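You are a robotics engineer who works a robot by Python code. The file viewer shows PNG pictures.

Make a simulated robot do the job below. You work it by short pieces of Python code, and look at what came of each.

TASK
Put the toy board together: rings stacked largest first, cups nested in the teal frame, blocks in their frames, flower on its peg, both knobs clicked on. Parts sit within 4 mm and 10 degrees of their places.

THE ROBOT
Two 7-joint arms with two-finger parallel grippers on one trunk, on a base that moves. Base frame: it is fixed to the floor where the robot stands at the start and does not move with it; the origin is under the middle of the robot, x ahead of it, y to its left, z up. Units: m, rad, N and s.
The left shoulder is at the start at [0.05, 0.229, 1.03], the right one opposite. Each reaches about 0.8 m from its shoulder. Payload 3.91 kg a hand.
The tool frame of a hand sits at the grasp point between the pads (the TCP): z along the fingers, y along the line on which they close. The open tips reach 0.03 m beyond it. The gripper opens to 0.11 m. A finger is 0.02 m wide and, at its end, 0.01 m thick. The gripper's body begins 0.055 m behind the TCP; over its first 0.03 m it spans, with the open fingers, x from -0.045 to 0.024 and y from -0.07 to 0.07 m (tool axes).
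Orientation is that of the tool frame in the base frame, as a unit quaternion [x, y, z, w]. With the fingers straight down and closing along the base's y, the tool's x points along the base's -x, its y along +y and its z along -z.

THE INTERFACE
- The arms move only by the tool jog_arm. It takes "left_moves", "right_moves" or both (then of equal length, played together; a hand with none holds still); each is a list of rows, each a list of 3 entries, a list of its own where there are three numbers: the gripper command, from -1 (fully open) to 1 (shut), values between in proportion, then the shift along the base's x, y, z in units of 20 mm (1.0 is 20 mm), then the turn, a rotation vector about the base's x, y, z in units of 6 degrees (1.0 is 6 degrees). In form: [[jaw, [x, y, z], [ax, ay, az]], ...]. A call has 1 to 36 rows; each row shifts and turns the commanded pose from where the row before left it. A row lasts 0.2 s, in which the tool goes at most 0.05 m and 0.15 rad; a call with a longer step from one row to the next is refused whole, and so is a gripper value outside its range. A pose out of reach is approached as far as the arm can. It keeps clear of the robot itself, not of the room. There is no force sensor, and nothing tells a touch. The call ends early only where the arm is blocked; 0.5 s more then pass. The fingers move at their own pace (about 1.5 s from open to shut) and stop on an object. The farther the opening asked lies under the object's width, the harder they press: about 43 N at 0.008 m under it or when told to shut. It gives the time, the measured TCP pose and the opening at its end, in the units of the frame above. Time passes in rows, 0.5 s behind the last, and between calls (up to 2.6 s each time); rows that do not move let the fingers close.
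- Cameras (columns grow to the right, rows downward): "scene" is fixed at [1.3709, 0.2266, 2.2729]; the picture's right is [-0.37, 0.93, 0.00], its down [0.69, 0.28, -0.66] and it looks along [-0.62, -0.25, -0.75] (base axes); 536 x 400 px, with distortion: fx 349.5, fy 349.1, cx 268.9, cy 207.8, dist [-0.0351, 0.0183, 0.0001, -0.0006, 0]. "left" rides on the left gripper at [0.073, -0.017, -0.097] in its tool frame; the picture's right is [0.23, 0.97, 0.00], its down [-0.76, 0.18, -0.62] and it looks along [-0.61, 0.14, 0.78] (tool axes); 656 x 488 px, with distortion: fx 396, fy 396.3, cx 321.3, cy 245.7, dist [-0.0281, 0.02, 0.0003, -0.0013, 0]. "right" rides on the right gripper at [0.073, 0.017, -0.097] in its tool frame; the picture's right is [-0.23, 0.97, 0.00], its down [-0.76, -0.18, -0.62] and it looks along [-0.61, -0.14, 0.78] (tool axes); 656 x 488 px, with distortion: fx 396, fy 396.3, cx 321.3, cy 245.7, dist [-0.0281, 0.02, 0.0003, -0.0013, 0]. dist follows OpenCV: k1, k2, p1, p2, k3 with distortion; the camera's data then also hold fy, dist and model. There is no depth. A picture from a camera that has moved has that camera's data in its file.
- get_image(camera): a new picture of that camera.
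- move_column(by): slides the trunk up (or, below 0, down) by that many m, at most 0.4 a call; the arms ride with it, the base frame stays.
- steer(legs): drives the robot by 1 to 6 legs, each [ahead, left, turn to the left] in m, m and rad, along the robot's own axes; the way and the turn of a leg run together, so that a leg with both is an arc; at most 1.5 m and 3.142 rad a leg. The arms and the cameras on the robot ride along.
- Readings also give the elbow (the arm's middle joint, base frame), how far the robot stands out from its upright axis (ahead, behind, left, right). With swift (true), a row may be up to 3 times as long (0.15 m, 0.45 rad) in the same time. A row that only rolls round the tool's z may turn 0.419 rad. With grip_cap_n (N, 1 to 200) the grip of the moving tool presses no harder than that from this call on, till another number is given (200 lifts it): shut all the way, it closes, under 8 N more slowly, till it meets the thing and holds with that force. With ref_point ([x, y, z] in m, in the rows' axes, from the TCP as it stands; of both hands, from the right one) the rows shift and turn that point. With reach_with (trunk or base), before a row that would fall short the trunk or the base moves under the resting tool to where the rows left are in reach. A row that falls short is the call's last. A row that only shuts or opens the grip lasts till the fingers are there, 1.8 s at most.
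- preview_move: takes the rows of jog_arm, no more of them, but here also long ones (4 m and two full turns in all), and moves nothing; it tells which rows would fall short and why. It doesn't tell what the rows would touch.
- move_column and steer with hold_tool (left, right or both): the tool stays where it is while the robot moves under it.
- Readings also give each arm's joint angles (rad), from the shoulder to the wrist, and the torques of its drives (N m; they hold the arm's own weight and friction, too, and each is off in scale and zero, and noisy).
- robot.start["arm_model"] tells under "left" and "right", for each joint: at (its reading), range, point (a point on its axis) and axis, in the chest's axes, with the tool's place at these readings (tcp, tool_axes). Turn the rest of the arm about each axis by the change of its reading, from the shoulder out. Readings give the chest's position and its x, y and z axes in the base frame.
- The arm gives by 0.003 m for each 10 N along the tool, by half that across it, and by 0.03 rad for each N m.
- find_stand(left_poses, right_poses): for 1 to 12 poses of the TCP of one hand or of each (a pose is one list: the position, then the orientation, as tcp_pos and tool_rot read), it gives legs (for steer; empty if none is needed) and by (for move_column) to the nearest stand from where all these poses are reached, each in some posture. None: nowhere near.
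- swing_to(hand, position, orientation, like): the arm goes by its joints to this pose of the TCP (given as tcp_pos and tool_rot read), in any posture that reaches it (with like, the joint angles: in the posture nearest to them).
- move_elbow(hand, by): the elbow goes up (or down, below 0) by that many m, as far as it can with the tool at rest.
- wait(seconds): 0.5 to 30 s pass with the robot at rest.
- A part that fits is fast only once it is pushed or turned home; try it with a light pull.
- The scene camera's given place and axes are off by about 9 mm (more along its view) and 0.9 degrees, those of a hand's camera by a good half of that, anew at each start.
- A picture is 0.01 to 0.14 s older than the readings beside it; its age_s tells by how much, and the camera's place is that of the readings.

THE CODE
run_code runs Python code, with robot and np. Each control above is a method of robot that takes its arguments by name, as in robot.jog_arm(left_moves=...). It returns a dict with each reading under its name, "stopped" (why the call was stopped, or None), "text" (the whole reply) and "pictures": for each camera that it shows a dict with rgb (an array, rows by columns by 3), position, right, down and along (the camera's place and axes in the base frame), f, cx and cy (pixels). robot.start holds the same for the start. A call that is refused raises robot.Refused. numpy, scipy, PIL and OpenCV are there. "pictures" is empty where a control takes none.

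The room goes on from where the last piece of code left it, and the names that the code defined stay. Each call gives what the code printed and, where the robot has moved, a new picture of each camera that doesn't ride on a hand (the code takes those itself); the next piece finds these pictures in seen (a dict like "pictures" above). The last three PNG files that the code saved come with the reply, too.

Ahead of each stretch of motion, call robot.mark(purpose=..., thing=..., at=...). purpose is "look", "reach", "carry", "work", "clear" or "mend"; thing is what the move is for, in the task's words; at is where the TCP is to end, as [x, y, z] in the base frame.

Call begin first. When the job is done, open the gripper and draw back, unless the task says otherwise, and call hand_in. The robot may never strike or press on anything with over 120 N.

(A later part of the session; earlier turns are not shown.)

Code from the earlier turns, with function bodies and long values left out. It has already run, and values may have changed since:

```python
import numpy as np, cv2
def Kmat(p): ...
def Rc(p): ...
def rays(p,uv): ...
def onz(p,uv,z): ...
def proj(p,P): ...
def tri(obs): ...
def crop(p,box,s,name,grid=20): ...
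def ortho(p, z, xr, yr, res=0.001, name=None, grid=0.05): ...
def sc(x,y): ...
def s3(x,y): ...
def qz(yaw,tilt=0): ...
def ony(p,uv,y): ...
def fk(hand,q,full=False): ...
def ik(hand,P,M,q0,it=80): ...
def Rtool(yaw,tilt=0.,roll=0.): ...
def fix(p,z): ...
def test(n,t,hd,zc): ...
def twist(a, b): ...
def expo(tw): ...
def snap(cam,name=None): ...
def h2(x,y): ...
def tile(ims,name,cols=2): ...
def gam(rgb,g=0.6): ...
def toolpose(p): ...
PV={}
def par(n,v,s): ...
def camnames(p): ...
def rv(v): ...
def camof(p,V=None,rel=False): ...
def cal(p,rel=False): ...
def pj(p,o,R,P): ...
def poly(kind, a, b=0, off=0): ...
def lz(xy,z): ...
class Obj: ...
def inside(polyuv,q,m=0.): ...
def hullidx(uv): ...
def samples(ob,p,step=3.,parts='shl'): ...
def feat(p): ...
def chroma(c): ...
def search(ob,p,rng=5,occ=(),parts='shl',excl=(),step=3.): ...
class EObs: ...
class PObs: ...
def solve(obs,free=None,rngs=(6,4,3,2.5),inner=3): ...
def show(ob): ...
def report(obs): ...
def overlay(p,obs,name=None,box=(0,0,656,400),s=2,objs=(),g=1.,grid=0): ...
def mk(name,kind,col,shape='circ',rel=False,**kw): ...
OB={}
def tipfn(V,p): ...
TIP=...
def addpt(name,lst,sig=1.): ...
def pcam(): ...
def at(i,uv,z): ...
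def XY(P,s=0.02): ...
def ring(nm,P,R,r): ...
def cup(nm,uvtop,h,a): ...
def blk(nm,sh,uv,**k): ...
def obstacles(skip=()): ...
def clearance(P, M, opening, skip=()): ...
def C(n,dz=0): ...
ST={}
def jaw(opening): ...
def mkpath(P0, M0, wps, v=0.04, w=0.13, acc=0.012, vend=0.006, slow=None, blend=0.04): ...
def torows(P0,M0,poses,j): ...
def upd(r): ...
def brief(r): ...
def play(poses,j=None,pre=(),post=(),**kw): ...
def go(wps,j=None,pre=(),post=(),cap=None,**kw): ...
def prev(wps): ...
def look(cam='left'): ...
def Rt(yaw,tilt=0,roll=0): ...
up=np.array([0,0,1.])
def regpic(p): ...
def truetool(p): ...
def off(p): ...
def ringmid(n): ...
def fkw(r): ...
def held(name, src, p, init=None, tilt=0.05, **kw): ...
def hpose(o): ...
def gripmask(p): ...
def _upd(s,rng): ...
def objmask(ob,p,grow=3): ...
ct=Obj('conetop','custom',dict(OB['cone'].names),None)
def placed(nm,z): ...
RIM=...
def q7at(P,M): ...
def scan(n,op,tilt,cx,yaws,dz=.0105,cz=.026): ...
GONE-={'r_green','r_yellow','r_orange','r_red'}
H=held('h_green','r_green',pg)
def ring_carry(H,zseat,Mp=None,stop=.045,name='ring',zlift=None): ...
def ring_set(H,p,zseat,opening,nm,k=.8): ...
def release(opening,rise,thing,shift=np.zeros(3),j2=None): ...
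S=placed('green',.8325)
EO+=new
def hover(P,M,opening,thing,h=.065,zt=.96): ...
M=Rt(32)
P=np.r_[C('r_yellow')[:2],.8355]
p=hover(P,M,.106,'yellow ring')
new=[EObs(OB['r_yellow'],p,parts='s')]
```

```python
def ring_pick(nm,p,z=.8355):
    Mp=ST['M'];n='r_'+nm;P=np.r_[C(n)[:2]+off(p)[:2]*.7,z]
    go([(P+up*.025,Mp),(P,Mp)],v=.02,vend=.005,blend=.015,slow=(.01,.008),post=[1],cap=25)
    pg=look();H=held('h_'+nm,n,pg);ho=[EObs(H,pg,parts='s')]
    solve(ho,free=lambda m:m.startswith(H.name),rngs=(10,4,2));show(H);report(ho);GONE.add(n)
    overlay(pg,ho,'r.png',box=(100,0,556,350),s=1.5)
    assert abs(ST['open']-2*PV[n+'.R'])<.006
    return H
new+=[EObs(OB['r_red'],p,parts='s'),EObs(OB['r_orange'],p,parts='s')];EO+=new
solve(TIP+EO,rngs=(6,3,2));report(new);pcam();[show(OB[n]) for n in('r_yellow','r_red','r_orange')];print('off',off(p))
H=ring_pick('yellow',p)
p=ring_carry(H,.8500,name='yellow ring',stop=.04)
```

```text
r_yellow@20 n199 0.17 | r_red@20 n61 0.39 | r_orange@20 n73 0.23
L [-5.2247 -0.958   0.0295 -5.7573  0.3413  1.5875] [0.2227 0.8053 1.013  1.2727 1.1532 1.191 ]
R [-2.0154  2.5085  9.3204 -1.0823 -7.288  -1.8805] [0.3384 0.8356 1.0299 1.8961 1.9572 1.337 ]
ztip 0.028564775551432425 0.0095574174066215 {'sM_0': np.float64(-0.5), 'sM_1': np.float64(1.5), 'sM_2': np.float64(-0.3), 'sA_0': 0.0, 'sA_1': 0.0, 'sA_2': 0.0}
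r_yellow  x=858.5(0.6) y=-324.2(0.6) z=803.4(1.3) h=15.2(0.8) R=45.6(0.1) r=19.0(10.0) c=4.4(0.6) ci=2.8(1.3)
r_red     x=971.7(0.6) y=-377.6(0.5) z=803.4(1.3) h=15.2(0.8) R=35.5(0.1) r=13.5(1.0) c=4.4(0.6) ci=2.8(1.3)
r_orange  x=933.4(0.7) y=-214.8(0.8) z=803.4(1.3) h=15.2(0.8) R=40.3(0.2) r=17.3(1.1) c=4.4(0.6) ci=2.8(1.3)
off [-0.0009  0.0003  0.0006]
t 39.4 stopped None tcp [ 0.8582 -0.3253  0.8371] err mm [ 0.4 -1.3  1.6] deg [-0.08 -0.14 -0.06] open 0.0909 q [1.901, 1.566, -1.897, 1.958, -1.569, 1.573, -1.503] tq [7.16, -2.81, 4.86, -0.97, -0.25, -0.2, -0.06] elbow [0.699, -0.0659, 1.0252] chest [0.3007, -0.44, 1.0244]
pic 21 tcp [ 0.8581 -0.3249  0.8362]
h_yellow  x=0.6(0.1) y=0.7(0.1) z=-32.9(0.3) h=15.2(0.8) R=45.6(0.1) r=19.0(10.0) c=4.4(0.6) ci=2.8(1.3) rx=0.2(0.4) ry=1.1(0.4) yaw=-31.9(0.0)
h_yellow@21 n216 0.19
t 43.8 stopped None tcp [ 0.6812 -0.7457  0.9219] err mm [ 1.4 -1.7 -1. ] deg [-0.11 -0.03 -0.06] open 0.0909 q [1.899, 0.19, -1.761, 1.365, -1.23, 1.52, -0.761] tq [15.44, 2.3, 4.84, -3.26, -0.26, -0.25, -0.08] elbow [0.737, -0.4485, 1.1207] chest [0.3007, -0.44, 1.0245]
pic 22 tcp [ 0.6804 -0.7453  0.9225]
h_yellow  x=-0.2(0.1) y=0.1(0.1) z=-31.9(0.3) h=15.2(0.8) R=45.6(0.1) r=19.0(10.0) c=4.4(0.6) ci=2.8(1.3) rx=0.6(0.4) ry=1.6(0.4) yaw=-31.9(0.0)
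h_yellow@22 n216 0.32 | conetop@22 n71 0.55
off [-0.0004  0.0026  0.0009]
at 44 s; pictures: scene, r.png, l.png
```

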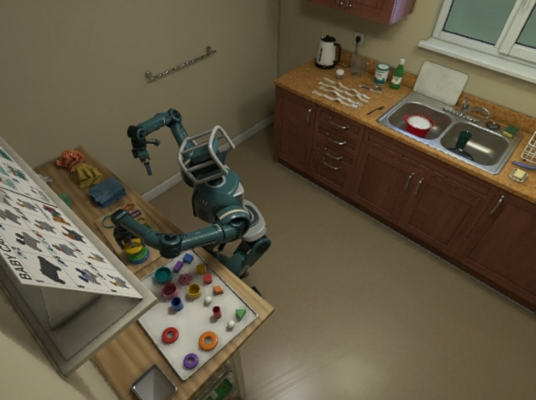

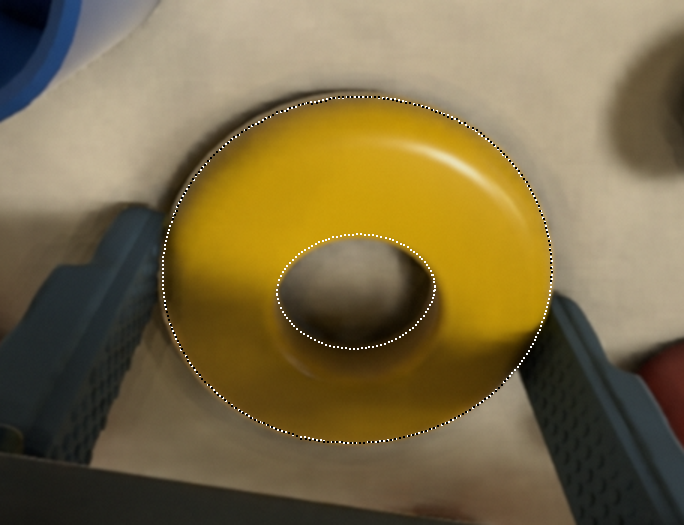

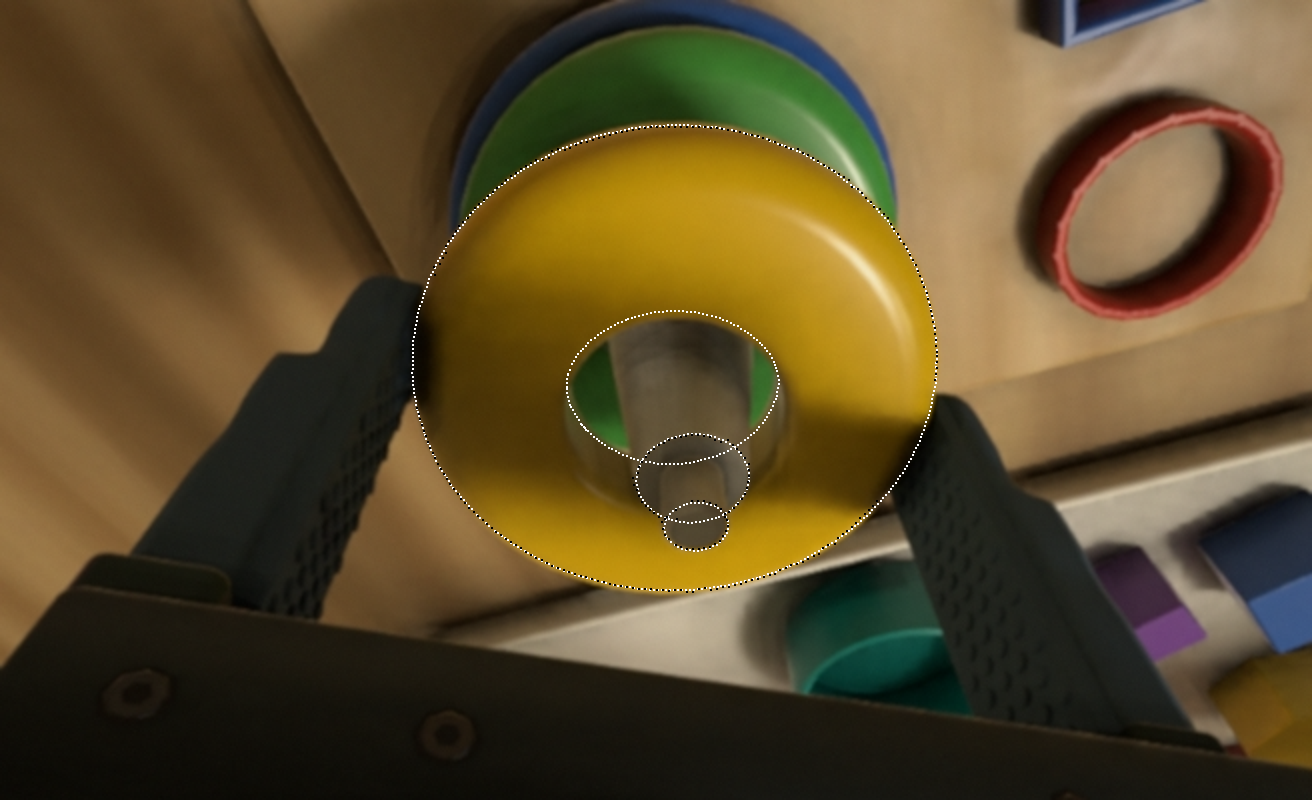

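```python
ring_set(H,p,.8503,.106,'yellow')
release(.104,.092,'yellow ring')
p=look();S=placed('yellow',.850)
new=[EObs(S,p,parts='s'),EObs(ct,p),EObs(OB['f_red'],p),EObs(OB['f_blue'],p)];EO+=new
solve(TIP+EO,rngs=(6,3,2));report(new);show(S);show(OB['cone']);pcam()
overlay(p,new,'r.png',box=(0,0,656,400),s=2)
M=Rt(32);P=np.r_[C('r_orange')[:2],.8355]
p=hover(P,M,.096,'orange ring')
new=[EObs(OB['r_orange'],p,parts='s'),EObs(OB['r_purple'],p,parts='s')]
solve(new,free=lambda n:n in('r_orange.x','r_orange.y','r_orange.R','r_purple.x','r_purple.y'),rngs=(15,8,4,2));report(new);show(OB['r_orange']);show(OB['r_purple'])
overlay(p,new,'l.png',box=(0,0,656,400),s=2,objs=[OB[n] for n in('r_red','c_red')])
```

```text
t 45.1 stopped None tcp [ 0.6792 -0.7415  0.884 ] err mm [-0.6 -0.5  1.1] deg [-0.44 -0.13  0.05] open 0.0909 q [1.861, 0.211, -1.813, 1.428, -1.265, 1.433, -0.733] tq [14.54, 1.13, 3.85, -2.38, -0.06, 0.3, -0.08] elbow [0.74, -0.4473, 1.1058] chest [0.3007, -0.4402, 1.0239]
t 47.0 stopped None tcp [ 0.6784 -0.7421  0.9747] err mm [-1.4 -1.1 -0.2] deg [ 0.11  0.03 -0.2 ] open 0.1045 q [1.981, 0.182, -1.714, 1.311, -1.164, 1.614, -0.787] tq [15.67, 2.47, 4.22, -4.34, -0.2, -0.18, -0.07] elbow [0.7268, -0.4471, 1.1432] chest [0.3007, -0.44, 1.0239]
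pic 23 tcp [ 0.6777 -0.7425  0.9752]
s_yellow@23 n179 0.49 | conetop@23 n60 0.25 | f_red@23 n172 0.60 | f_blue@23 n0 0.00
s_yellow  x=678.4(0.4) y=-743.1(0.4) z=852.8(1.5) h=13.2(0.6) R=45.6(0.1) r=19.0(10.0) c=2.7(0.4) ci=2.2(1.3)
cone      x=679.6(0.4) y=-743.0(0.3) z=813.8(1.3) r0=22.0(0.1) r1=8.9(0.1) r2=4.7(0.1) h=105.1(0.7) h2=116.2(0.7)
L [-5.2828 -1.3214  0.5229 -5.3155  0.6571  1.7817] [0.2132 0.7704 0.9701 1.236  1.0935 1.1585]
R [-1.9855  2.177   9.8684 -0.4181 -7.4543 -2.0505] [0.3373 0.8036 0.9833 1.8774 1.9486 1.3349]
ztip 0.029236902976941093 0.009557110798290462 {'sM_0': np.float64(-0.4), 'sM_1': np.float64(1.6), 'sM_2': np.float64(-0.6), 'sA_0': 0.0, 'sA_1': 0.0, 'sA_2': 0.0}
t 50.9 stopped None tcp [ 0.9327 -0.2157  0.9025] err mm [-0.9 -1.   2. ] deg [ 0.11  0.03 -0.2 ] open 0.0957 q [1.979, 1.623, -1.745, 1.573, -1.593, 1.808, -1.948] tq [6.82, -4.63, 5.08, -0.74, -0.24, -0.26, -0.11] elbow [0.6882, -0.0584, 1.0214] chest [0.3013, -0.44, 1.0244]
pic 24 tcp [ 0.9324 -0.2157  0.9028]
r_orange@24 n174 0.19 | r_purple@24 n41 0.19
r_orange  x=933.2(0.1) y=-215.3(0.1) z=803.8(1.2) h=13.2(0.6) R=40.5(0.1) r=16.9(1.1) c=2.7(0.4) ci=2.2(1.3)
r_purple  x=1032.4(0.1) y=-242.9(0.1) z=803.8(1.2) h=13.2(0.6) R=31.0(0.0) r=13.0(0.0) c=2.7(0.4) ci=2.2(1.3)
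at 51 s; pictures: scene, r.png, l.png
```

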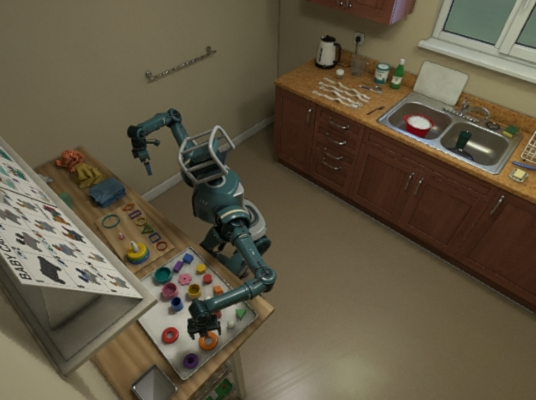

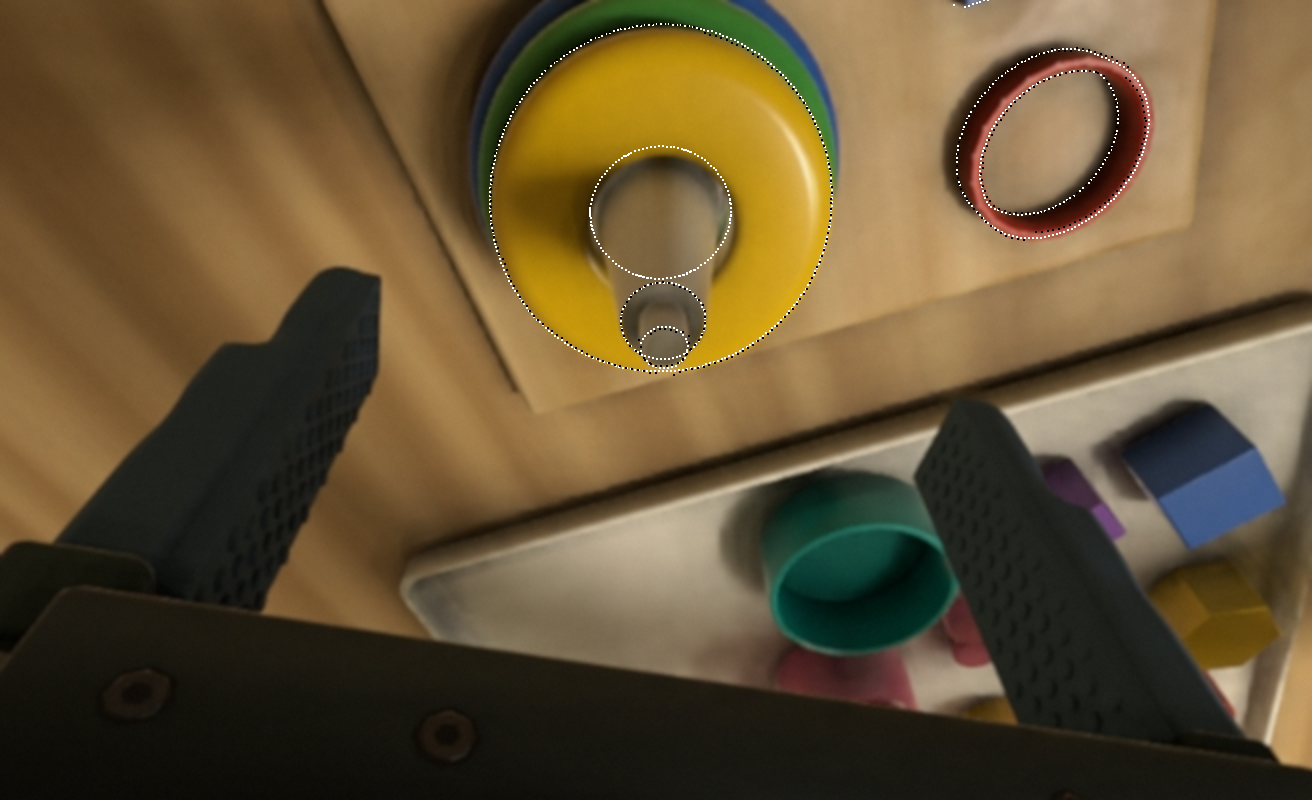

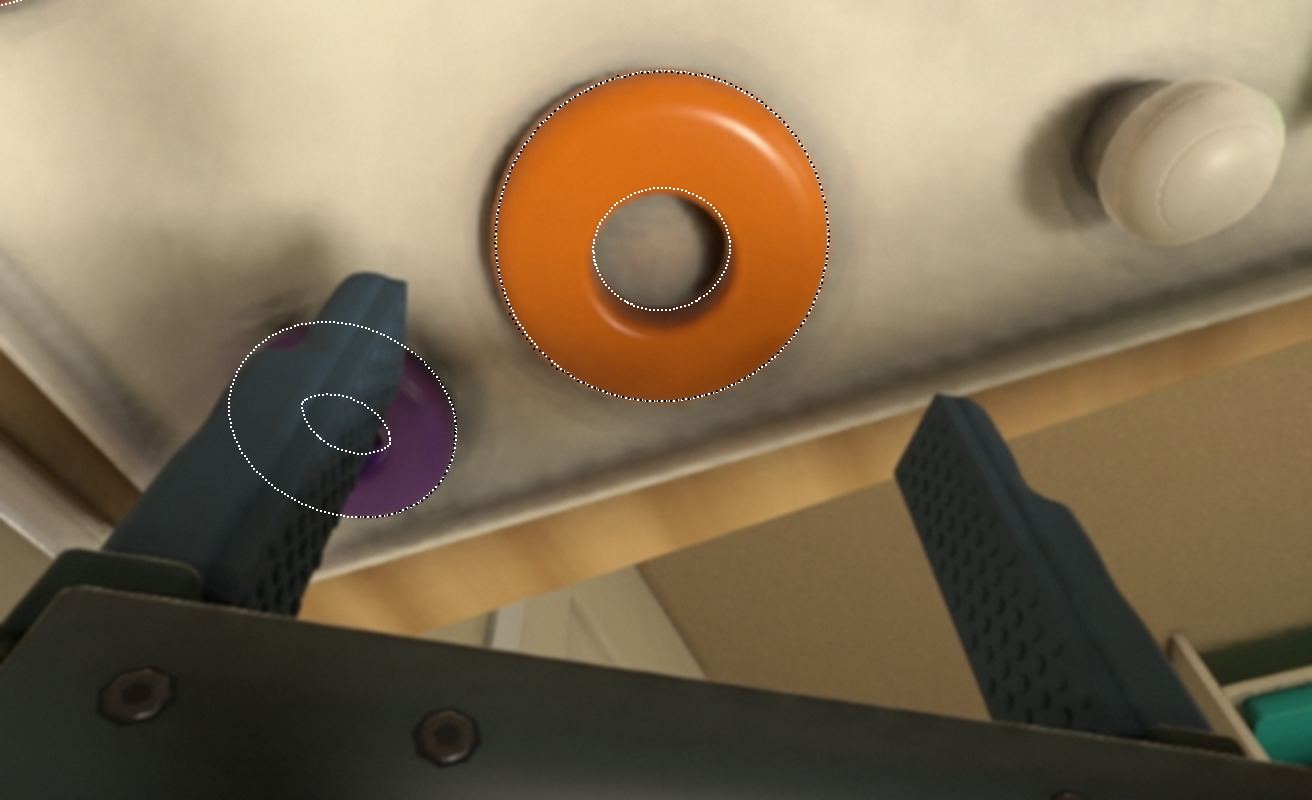

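```python
par('rh',.0175,.0001)
EO+=new[:1]
for o in EO:
    if o.ob.kind=='ring': o.sig=0.8
solve(TIP+EO,rngs=(3,2));pcam();[show(OB[n]) for n in('r_orange','s_blue','s_green','s_yellow','cone')];print('off',off(p))
H=ring_pick('orange',p)
p=ring_carry(H,.8680,name='orange ring',stop=.035)
```

```text
L [-5.1747 -1.2837  0.5334 -5.0219 -0.0601  1.9791] [0.2248 0.7893 0.9808 1.4368 1.1661 1.1234]
R [-2.0958  2.1745  9.8584 -0.4517 -6.8178 -1.6043] [0.3399 0.814  0.9965 1.885  1.9722 1.3471]
ztip 0.02924451799365883 0.009557379016191633 {'sM_0': np.float64(-0.3), 'sM_1': np.float64(1.3), 'sM_2': np.float64(-0.2), 'sA_0': 0.0, 'sA_1': 0.0, 'sA_2': 0.0}
r_orange  x=933.3(0.6) y=-215.5(0.7) z=802.0(1.2) h=17.5(0.1) R=40.4(0.2) r=17.4(2.2) c=5.6(0.4) ci=3.6(2.0)
s_blue    x=679.8(0.5) y=-743.1(0.4) z=814.7(1.6) h=17.5(0.1) R=55.6(0.2) r=22.9(1.0) c=5.6(0.4) ci=3.6(2.0)
s_green   x=678.1(0.5) y=-743.3(0.4) z=833.2(1.6) h=17.5(0.1) R=50.2(0.2) r=20.4(1.4) c=5.6(0.4) ci=3.6(2.0)
s_yellow  x=678.2(0.5) y=-743.2(0.5) z=851.6(1.7) h=17.5(0.1) R=45.5(0.2) r=19.0(10.0) c=5.6(0.4) ci=3.6(2.0)
cone      x=679.5(0.4) y=-743.0(0.3) z=814.4(1.3) r0=21.9(0.1) r1=8.9(0.1) r2=4.7(0.1) h=104.8(0.7) h2=116.0(0.7)
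off [ 0.0009  0.001  -0.0021]
t 53.4 stopped None tcp [ 0.9336 -0.2155  0.8376] err mm [-0.4 -0.7  2.1] deg [ 0.11  0.03 -0.2 ] open 0.0799 q [1.855, 1.646, -1.827, 1.59, -1.592, 1.602, -1.951] tq [6.44, -3.91, 4.96, -1.37, -0.22, -0.21, -0.06] elbow [0.6805, -0.0548, 1.0217] chest [0.3013, -0.4401, 1.0243]
pic 25 tcp [ 0.9342 -0.2153  0.8372]
h_orange  x=-0.6(0.2) y=0.5(0.1) z=-35.4(0.3) h=17.5(0.1) R=40.4(0.2) r=17.4(2.2) c=5.6(0.4) ci=3.6(2.0) rx=-0.6(0.4) ry=0.4(0.5) yaw=-31.9(0.0)
h_orange@25 n187 0.17
t 58.5 stopped None tcp [ 0.6827 -0.7428  0.9394] err mm [2.4 0.3 1. ] deg [ 0.   0.  -0.2] open 0.0799 q [1.913, 0.201, -1.731, 1.356, -1.223, 1.559, -0.77] tq [15.76, 1.68, 4.6, -3.61, -0.24, -0.24, -0.09] elbow [0.7361, -0.4453, 1.1277] chest [0.302, -0.4392, 1.0258]
pic 26 tcp [ 0.6818 -0.7424  0.9384]
h_orange  x=-1.1(0.2) y=0.2(0.1) z=-34.3(0.3) h=17.5(0.1) R=40.4(0.2) r=17.4(2.2) c=5.6(0.4) ci=3.6(2.0) rx=-0.6(0.5) ry=1.7(0.5) yaw=-31.9(0.0)
h_orange@26 n187 0.35 | conetop@26 n70 0.50
off [-0.0028 -0.0006 -0.0003]
at 58 s; pictures: scene, r.png, l.png
```

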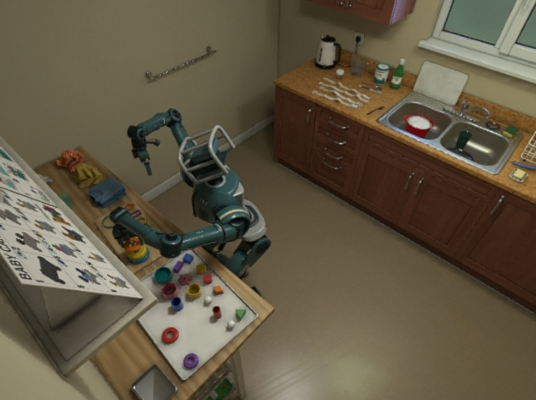

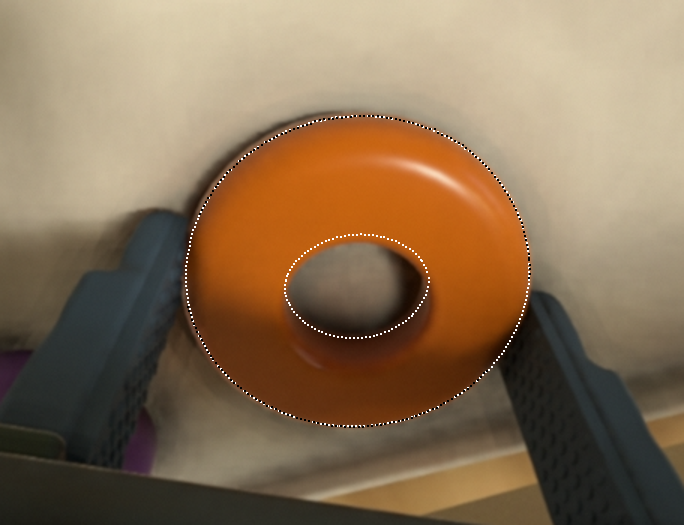

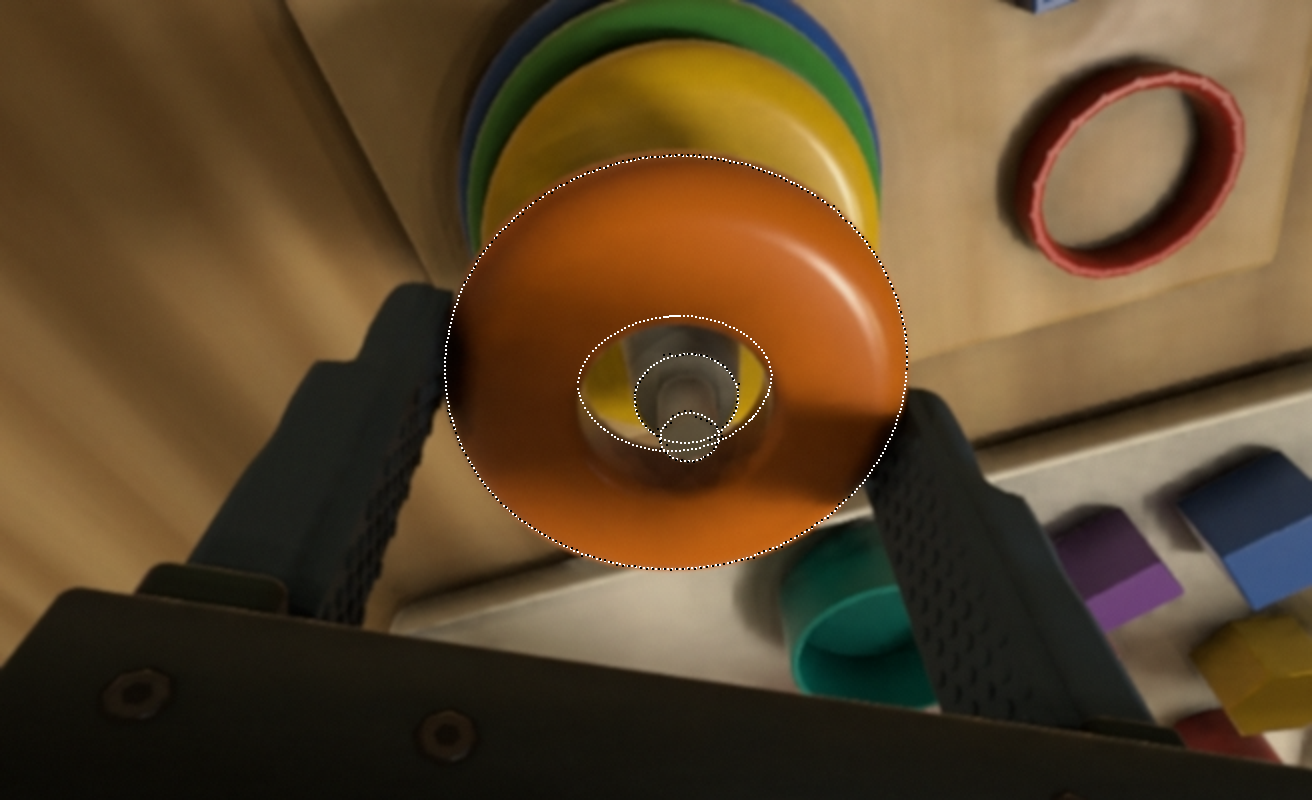

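```python
def after_ring(nm,z):
    p=look();S=placed(nm,z)
    new=[EObs(S,p,0.8,parts='s'),EObs(ct,p),EObs(OB['f_red'],p)];EO.extend(new)
    solve(TIP+EO,rngs=(6,3,2),inner=2);report(new);show(S);show(OB['cone'])
    overlay(p,new,'r.png',box=(0,0,656,400),s=2)
def hover_ring(nm,yaw,op):
    n='r_'+nm;p=hover(np.r_[C(n)[:2],.8355],Rt(yaw),op,nm+' ring')
    new=[EObs(OB[n],p,0.8,parts='s')]
    solve(new,free=lambda m:m in(n+'.x',n+'.y',n+'.R'),rngs=(15,8,4,2));report(new);show(OB[n]);print('off',off(p))
    overlay(p,new,'l.png',box=(0,0,656,400),s=2);return p
ring_set(H,p,.8685,.096,'orange',k=.55)
release(.094,.072,'orange ring')
after_ring('orange',.869)
p=hover_ring('red',15,.086)
```

```text
t 59.8 stopped None tcp [ 0.6802 -0.7429  0.9044] err mm [1.2 0.  1.8] deg [ 0.   0.  -0.2] open 0.0799 q [1.859, 0.204, -1.761, 1.398, -1.269, 1.496, -0.74] tq [15.74, 0.72, 4.81, -3.19, -0.31, -0.31, -0.05] elbow [0.739, -0.453, 1.1098] chest [0.302, -0.4393, 1.0258]
t 61.5 stopped None tcp [ 0.6791 -0.7448  0.9757] err mm [ 0.1 -1.9  1.1] deg [ 0.   0.  -0.2] open 0.0938 q [1.957, 0.178, -1.684, 1.3, -1.194, 1.634, -0.784] tq [15.85, 1.2, 4.25, -3.91, -0.26, -0.24, -0.1] elbow [0.7311, -0.451, 1.1368] chest [0.302, -0.4393, 1.0257]
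pic 27 tcp [ 0.6798 -0.7446  0.9763]
s_orange@27 n167 0.28 | conetop@27 n62 0.20 | f_red@27 n170 0.69
s_orange  x=678.7(0.5) y=-742.9(0.5) z=866.4(1.6) h=17.5(0.1) R=40.5(0.2) r=17.2(2.6) c=6.9(0.4) ci=4.1(2.1)
cone      x=679.6(0.4) y=-743.0(0.3) z=814.5(1.2) r0=22.0(0.1) r1=8.9(0.1) r2=4.7(0.0) h=105.6(0.7) h2=116.3(0.6)
t 65.1 stopped None tcp [ 0.9703 -0.3775  0.8986] err mm [-1.2  0.3 -1.9] deg [ 0.01 -0.11  0.06] open 0.0859 q [1.894, 1.183, -1.817, 1.381, -1.466, 1.646, -2.005] tq [12.08, -2.63, 4.96, -2.03, -0.24, -0.21, -0.12] elbow [0.7655, -0.1612, 1.0651] chest [0.302, -0.4392, 1.0256]
pic 28 tcp [ 0.9699 -0.3774  0.898 ]
r_red@28 n153 0.33
r_red     x=970.8(0.2) y=-377.1(0.2) z=802.3(1.2) h=17.5(0.1) R=35.3(0.1) r=14.0(1.8) c=6.9(0.4) ci=4.1(2.1)
off [ 0.0016 -0.0004  0.0025]
at 65 s; pictures: scene, r.png, l.png
```

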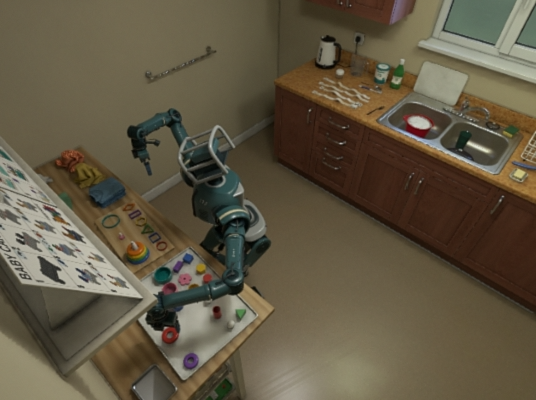

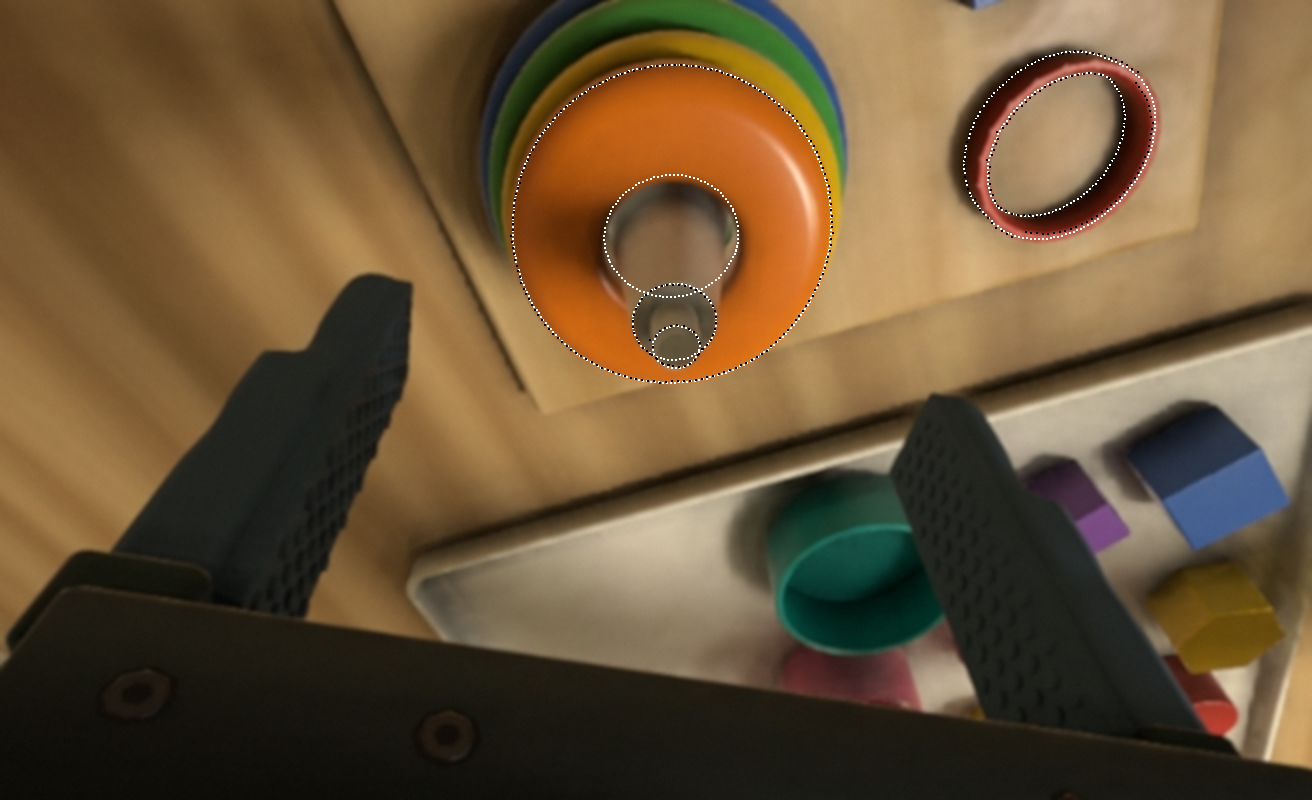

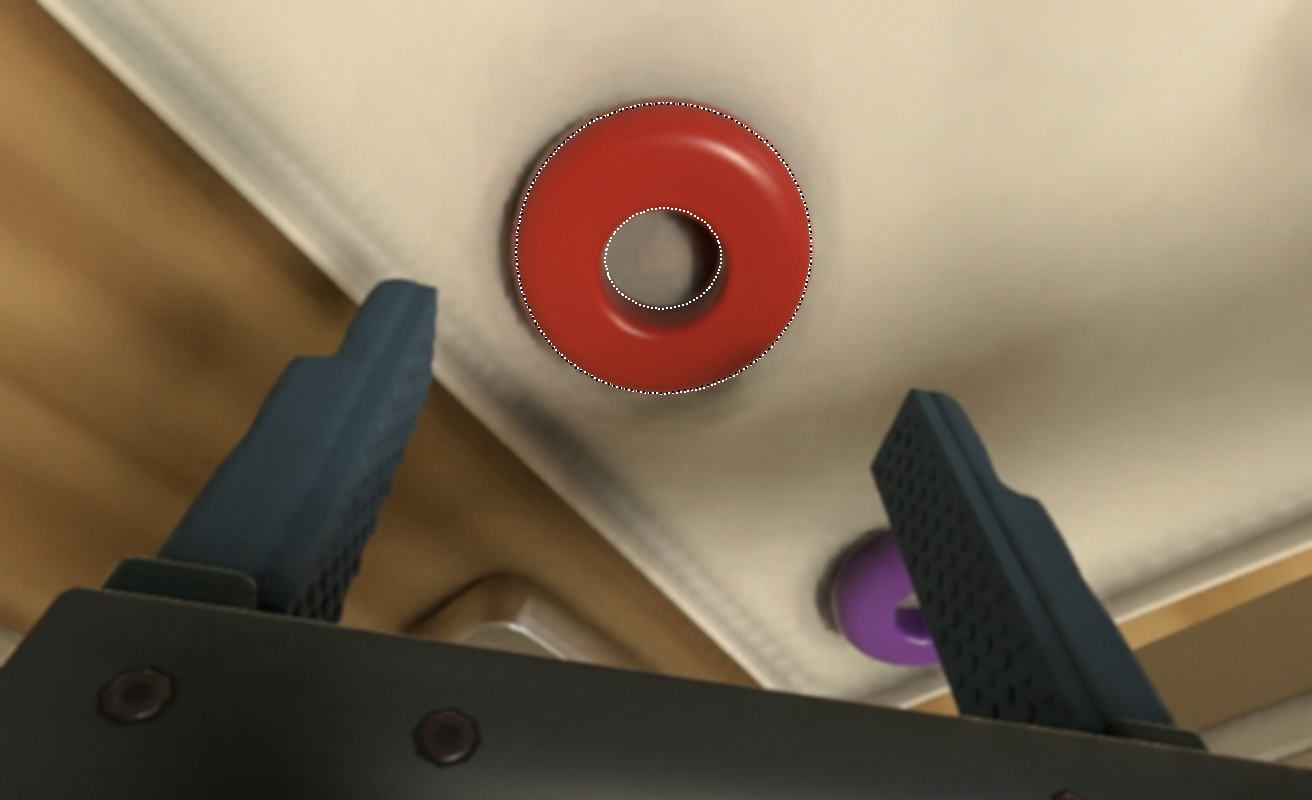

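```python
H=ring_pick('red',p,.8365)
p=ring_carry(H,.8860,name='red ring',stop=.036)
```

```text
t 67.6 stopped None tcp [ 0.9732 -0.379   0.837 ] err mm [ 1.2 -1.6  0.5] deg [ 0.01 -0.11  0.06] open 0.0695 q [1.766, 1.192, -1.84, 1.393, -1.487, 1.499, -2.002] tq [12.15, -1.74, 5.07, -1.79, -0.22, -0.18, -0.06] elbow [0.7656, -0.1603, 1.0471] chest [0.302, -0.4393, 1.0256]
pic 29 tcp [ 0.9719 -0.3791  0.8364]
h_red     x=-0.3(0.2) y=0.5(0.1) z=-33.6(0.4) h=17.5(0.1) R=35.3(0.1) r=14.0(1.8) c=6.9(0.4) ci=4.1(2.1) rx=-1.0(0.5) ry=2.1(0.6) yaw=-14.9(0.0)
h_red@29 n158 0.22
t 71.9 stopped None tcp [ 0.6798 -0.7424  0.9575] err mm [-0.2  1.   1.9] deg [ 0.01 -0.11  0.06] open 0.0695 q [1.93, 0.195, -1.695, 1.34, -1.218, 1.604, -1.063] tq [15.48, 2.44, 4.37, -4.09, -0.25, -0.18, -0.09] elbow [0.7369, -0.4485, 1.1314] chest [0.3017, -0.4397, 1.024]
pic 30 tcp [ 0.6802 -0.7412  0.9573]
h_red     x=-0.8(0.2) y=0.2(0.1) z=-32.6(0.4) h=17.5(0.1) R=35.3(0.1) r=14.0(1.8) c=6.9(0.4) ci=4.1(2.1) rx=-0.6(0.5) ry=2.9(0.6) yaw=-14.9(0.0)
h_red@30 n158 0.23 | conetop@30 n53 0.45
off [-0.0003 -0.0012 -0.0018]
at 72 s; pictures: scene, r.png, l.png
```

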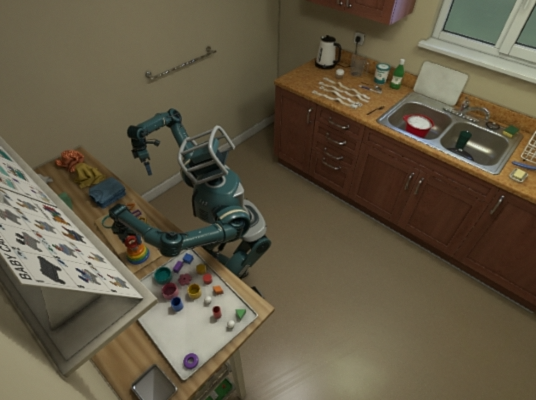

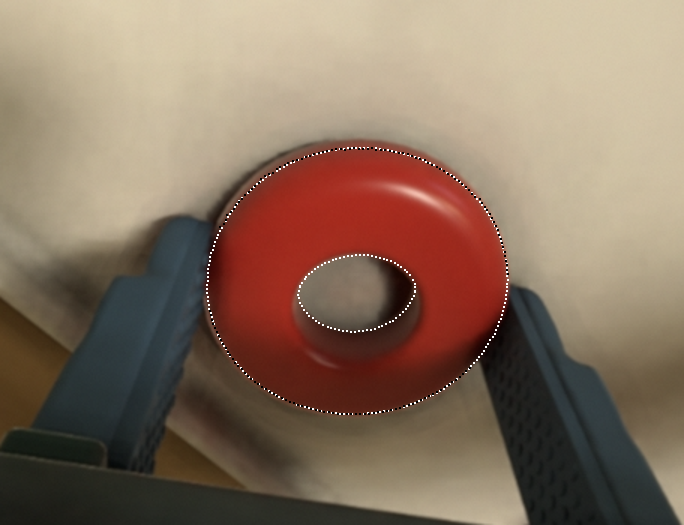

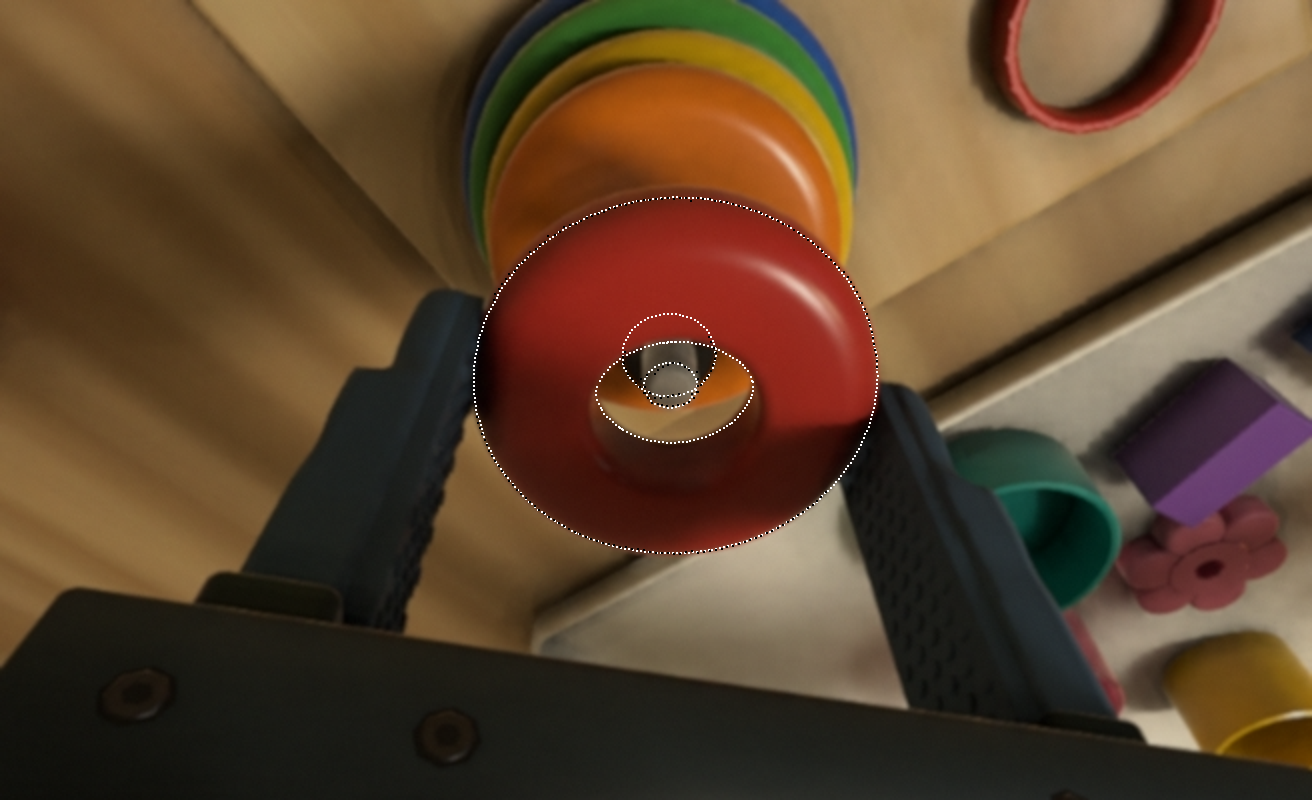

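```python
PV['h_red.x']-=.0007
ring_set(H,p,.8868,.086,'red',k=.55)
release(.084,.056,'red ring')
after_ring('red',.886)
prev([(np.r_[C('r_purple')[:2],.96],Rt(35)),(np.r_[C('r_purple')[:2],.836],Rt(35))])
p=hover_ring('purple',35,.076)
```

```text
t 73.2 stopped None tcp [ 0.6803 -0.7436  0.9191] err mm [-0.6 -0.1  0.7] deg [ 0.01 -0.11  0.06] open 0.0695 q [1.873, 0.202, -1.724, 1.375, -1.265, 1.543, -1.045] tq [15.65, 1.23, 4.58, -3.89, -0.31, -0.2, -0.06] elbow [0.7433, -0.4484, 1.1152] chest [0.3018, -0.4397, 1.024]
t 74.8 stopped None tcp [ 0.6814 -0.7424  0.9748] err mm [0.5 1.1 0.4] deg [-0.1  -0.13  0.06] open 0.0834 q [1.958, 0.188, -1.686, 1.311, -1.196, 1.632, -1.08] tq [15.21, 1.45, 4.31, -4.49, -0.18, -0.12, -0.06] elbow [0.7293, -0.4481, 1.1395] chest [0.3008, -0.4398, 1.0263]
pic 31 tcp [ 0.6816 -0.7425  0.9751]
s_red@31 n157 0.26 | conetop@31 n64 0.35 | f_red@31 n94 0.73
s_red     x=680.9(0.5) y=-743.1(0.4) z=882.5(1.5) h=17.5(0.1) R=35.5(0.2) r=14.1(1.8) c=7.0(0.5) ci=4.0(2.2)
cone      x=679.6(0.4) y=-743.0(0.3) z=814.4(1.2) r0=22.0(0.1) r1=8.9(0.0) r2=4.7(0.0) h=105.6(0.7) h2=116.4(0.6)
every row is in reach
t 79.1 stopped None tcp [ 1.0344 -0.243   0.9007] err mm [ 2.  -0.1  0.2] deg [-0.14  0.07  0.17] open 0.0764 q [1.944, 1.258, -1.881, 0.998, -1.499, 1.669, -2.115] tq [10.53, -4.6, 4.23, -1.03, -0.32, -0.27, -0.03] elbow [0.7541, -0.1383, 1.0586] chest [0.3016, -0.441, 1.0242]
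pic 32 tcp [ 1.0345 -0.2429  0.9007]
r_purple@32 n131 0.11
r_purple  x=1033.1(0.2) y=-242.0(0.2) z=802.3(1.1) h=17.5(0.1) R=30.5(0.1) r=13.0(0.0) c=7.0(0.5) ci=4.0(2.2)
off [-0.0021 -0.     -0.0002]
at 79 s; pictures: scene, r.png, l.png
```

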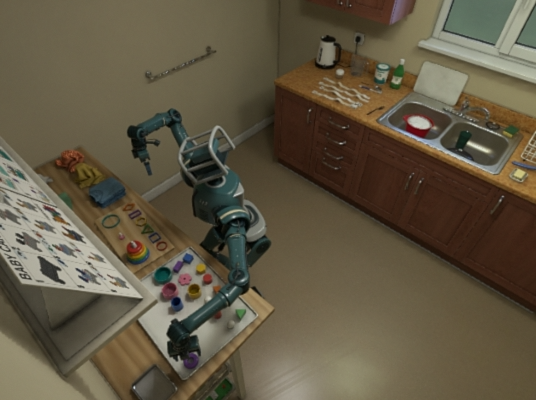

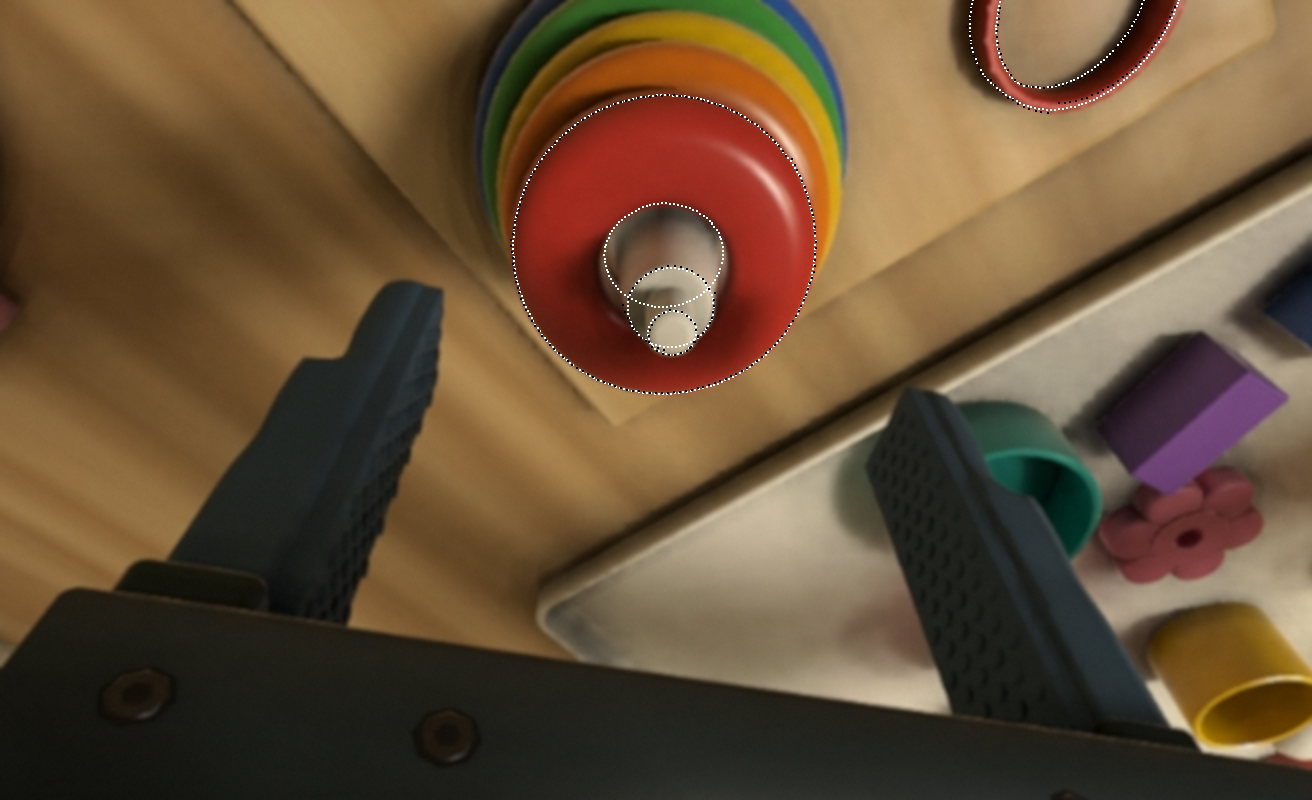

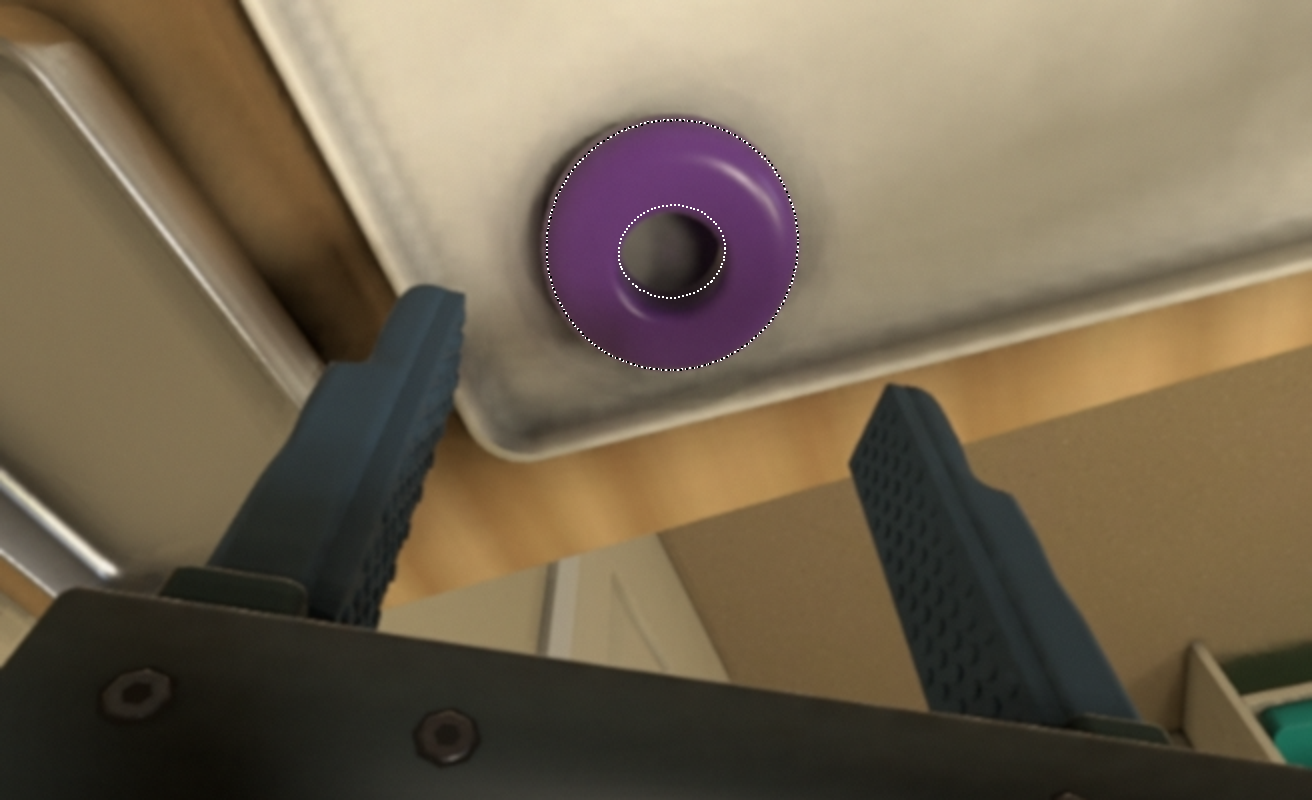

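```python
q=cal(p)
r1=onz(q,[h2(245,0),h2(470,415)],.812);r2=onz(q,[h2(560,455),h2(1311,266)],.812);print(r1,r2)
RIM[2]=(r1[0,:2],r1[1,:2]);RIM[3]=(r2[0,:2],r2[0,:2]+(r2[1,:2]-r2[0,:2])*2.5)
c=clearance(np.r_[C('r_purple')[:2],.836],ST['M'],.076,['r_purple']);print(c);assert c[0]>.006
H=ring_pick('purple',p,.836)
p=ring_carry(H,.9000,name='purple ring',stop=.034)
```

```text
[[ 1.0621 -0.34    0.812 ]
 [ 1.1048 -0.2446  0.812 ]] [[ 1.096  -0.2182  0.812 ]
 [ 0.917  -0.135   0.812 ]]
(np.float64(0.0149), 'rim')
t 81.4 stopped None tcp [ 1.0321 -0.2417  0.8358] err mm [ 0.5  0.3 -0.2] deg [-0.22 -0.07  0.17] open 0.0606 q [1.801, 1.288, -1.894, 1.042, -1.463, 1.513, -2.098] tq [10.61, -2.48, 4.28, -1.67, -0.25, -0.23, -0.07] elbow [0.7489, -0.1379, 1.0427] chest [0.3015, -0.441, 1.0242]
pic 33 tcp [ 1.032  -0.2425  0.8376]
h_purple  x=1.1(0.3) y=0.3(0.1) z=-35.1(0.4) h=17.5(0.1) R=30.5(0.1) r=13.0(0.0) c=7.0(0.5) ci=4.0(2.2) rx=-2.1(0.8) ry=-2.2(0.8) yaw=-35.2(0.0)
h_purple@33 n134 0.39
t 86.4 stopped None tcp [ 0.679  -0.7422  0.9726] err mm [0.2 1.8 3.5] deg [-0.18 -0.18  0.17] open 0.0606 q [1.958, 0.188, -1.696, 1.323, -1.192, 1.614, -0.719] tq [15.02, 2.2, 4.51, -4.12, -0.29, -0.32, -0.1] elbow [0.7343, -0.4465, 1.1412] chest [0.3014, -0.4401, 1.0266]
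pic 34 tcp [ 0.6798 -0.7425  0.9719]
h_purple  x=0.3(0.3) y=0.5(0.1) z=-33.8(0.4) h=17.5(0.1) R=30.5(0.1) r=13.0(0.0) c=7.0(0.5) ci=4.0(2.2) rx=4.1(0.8) ry=-3.6(0.9) yaw=-35.2(0.0)
h_purple@34 n136 0.24 | conetop@34 n20 1.04
off [-0.0007 -0.0012 -0.0026]
at 86 s; pictures: scene, r.png, l.png
```

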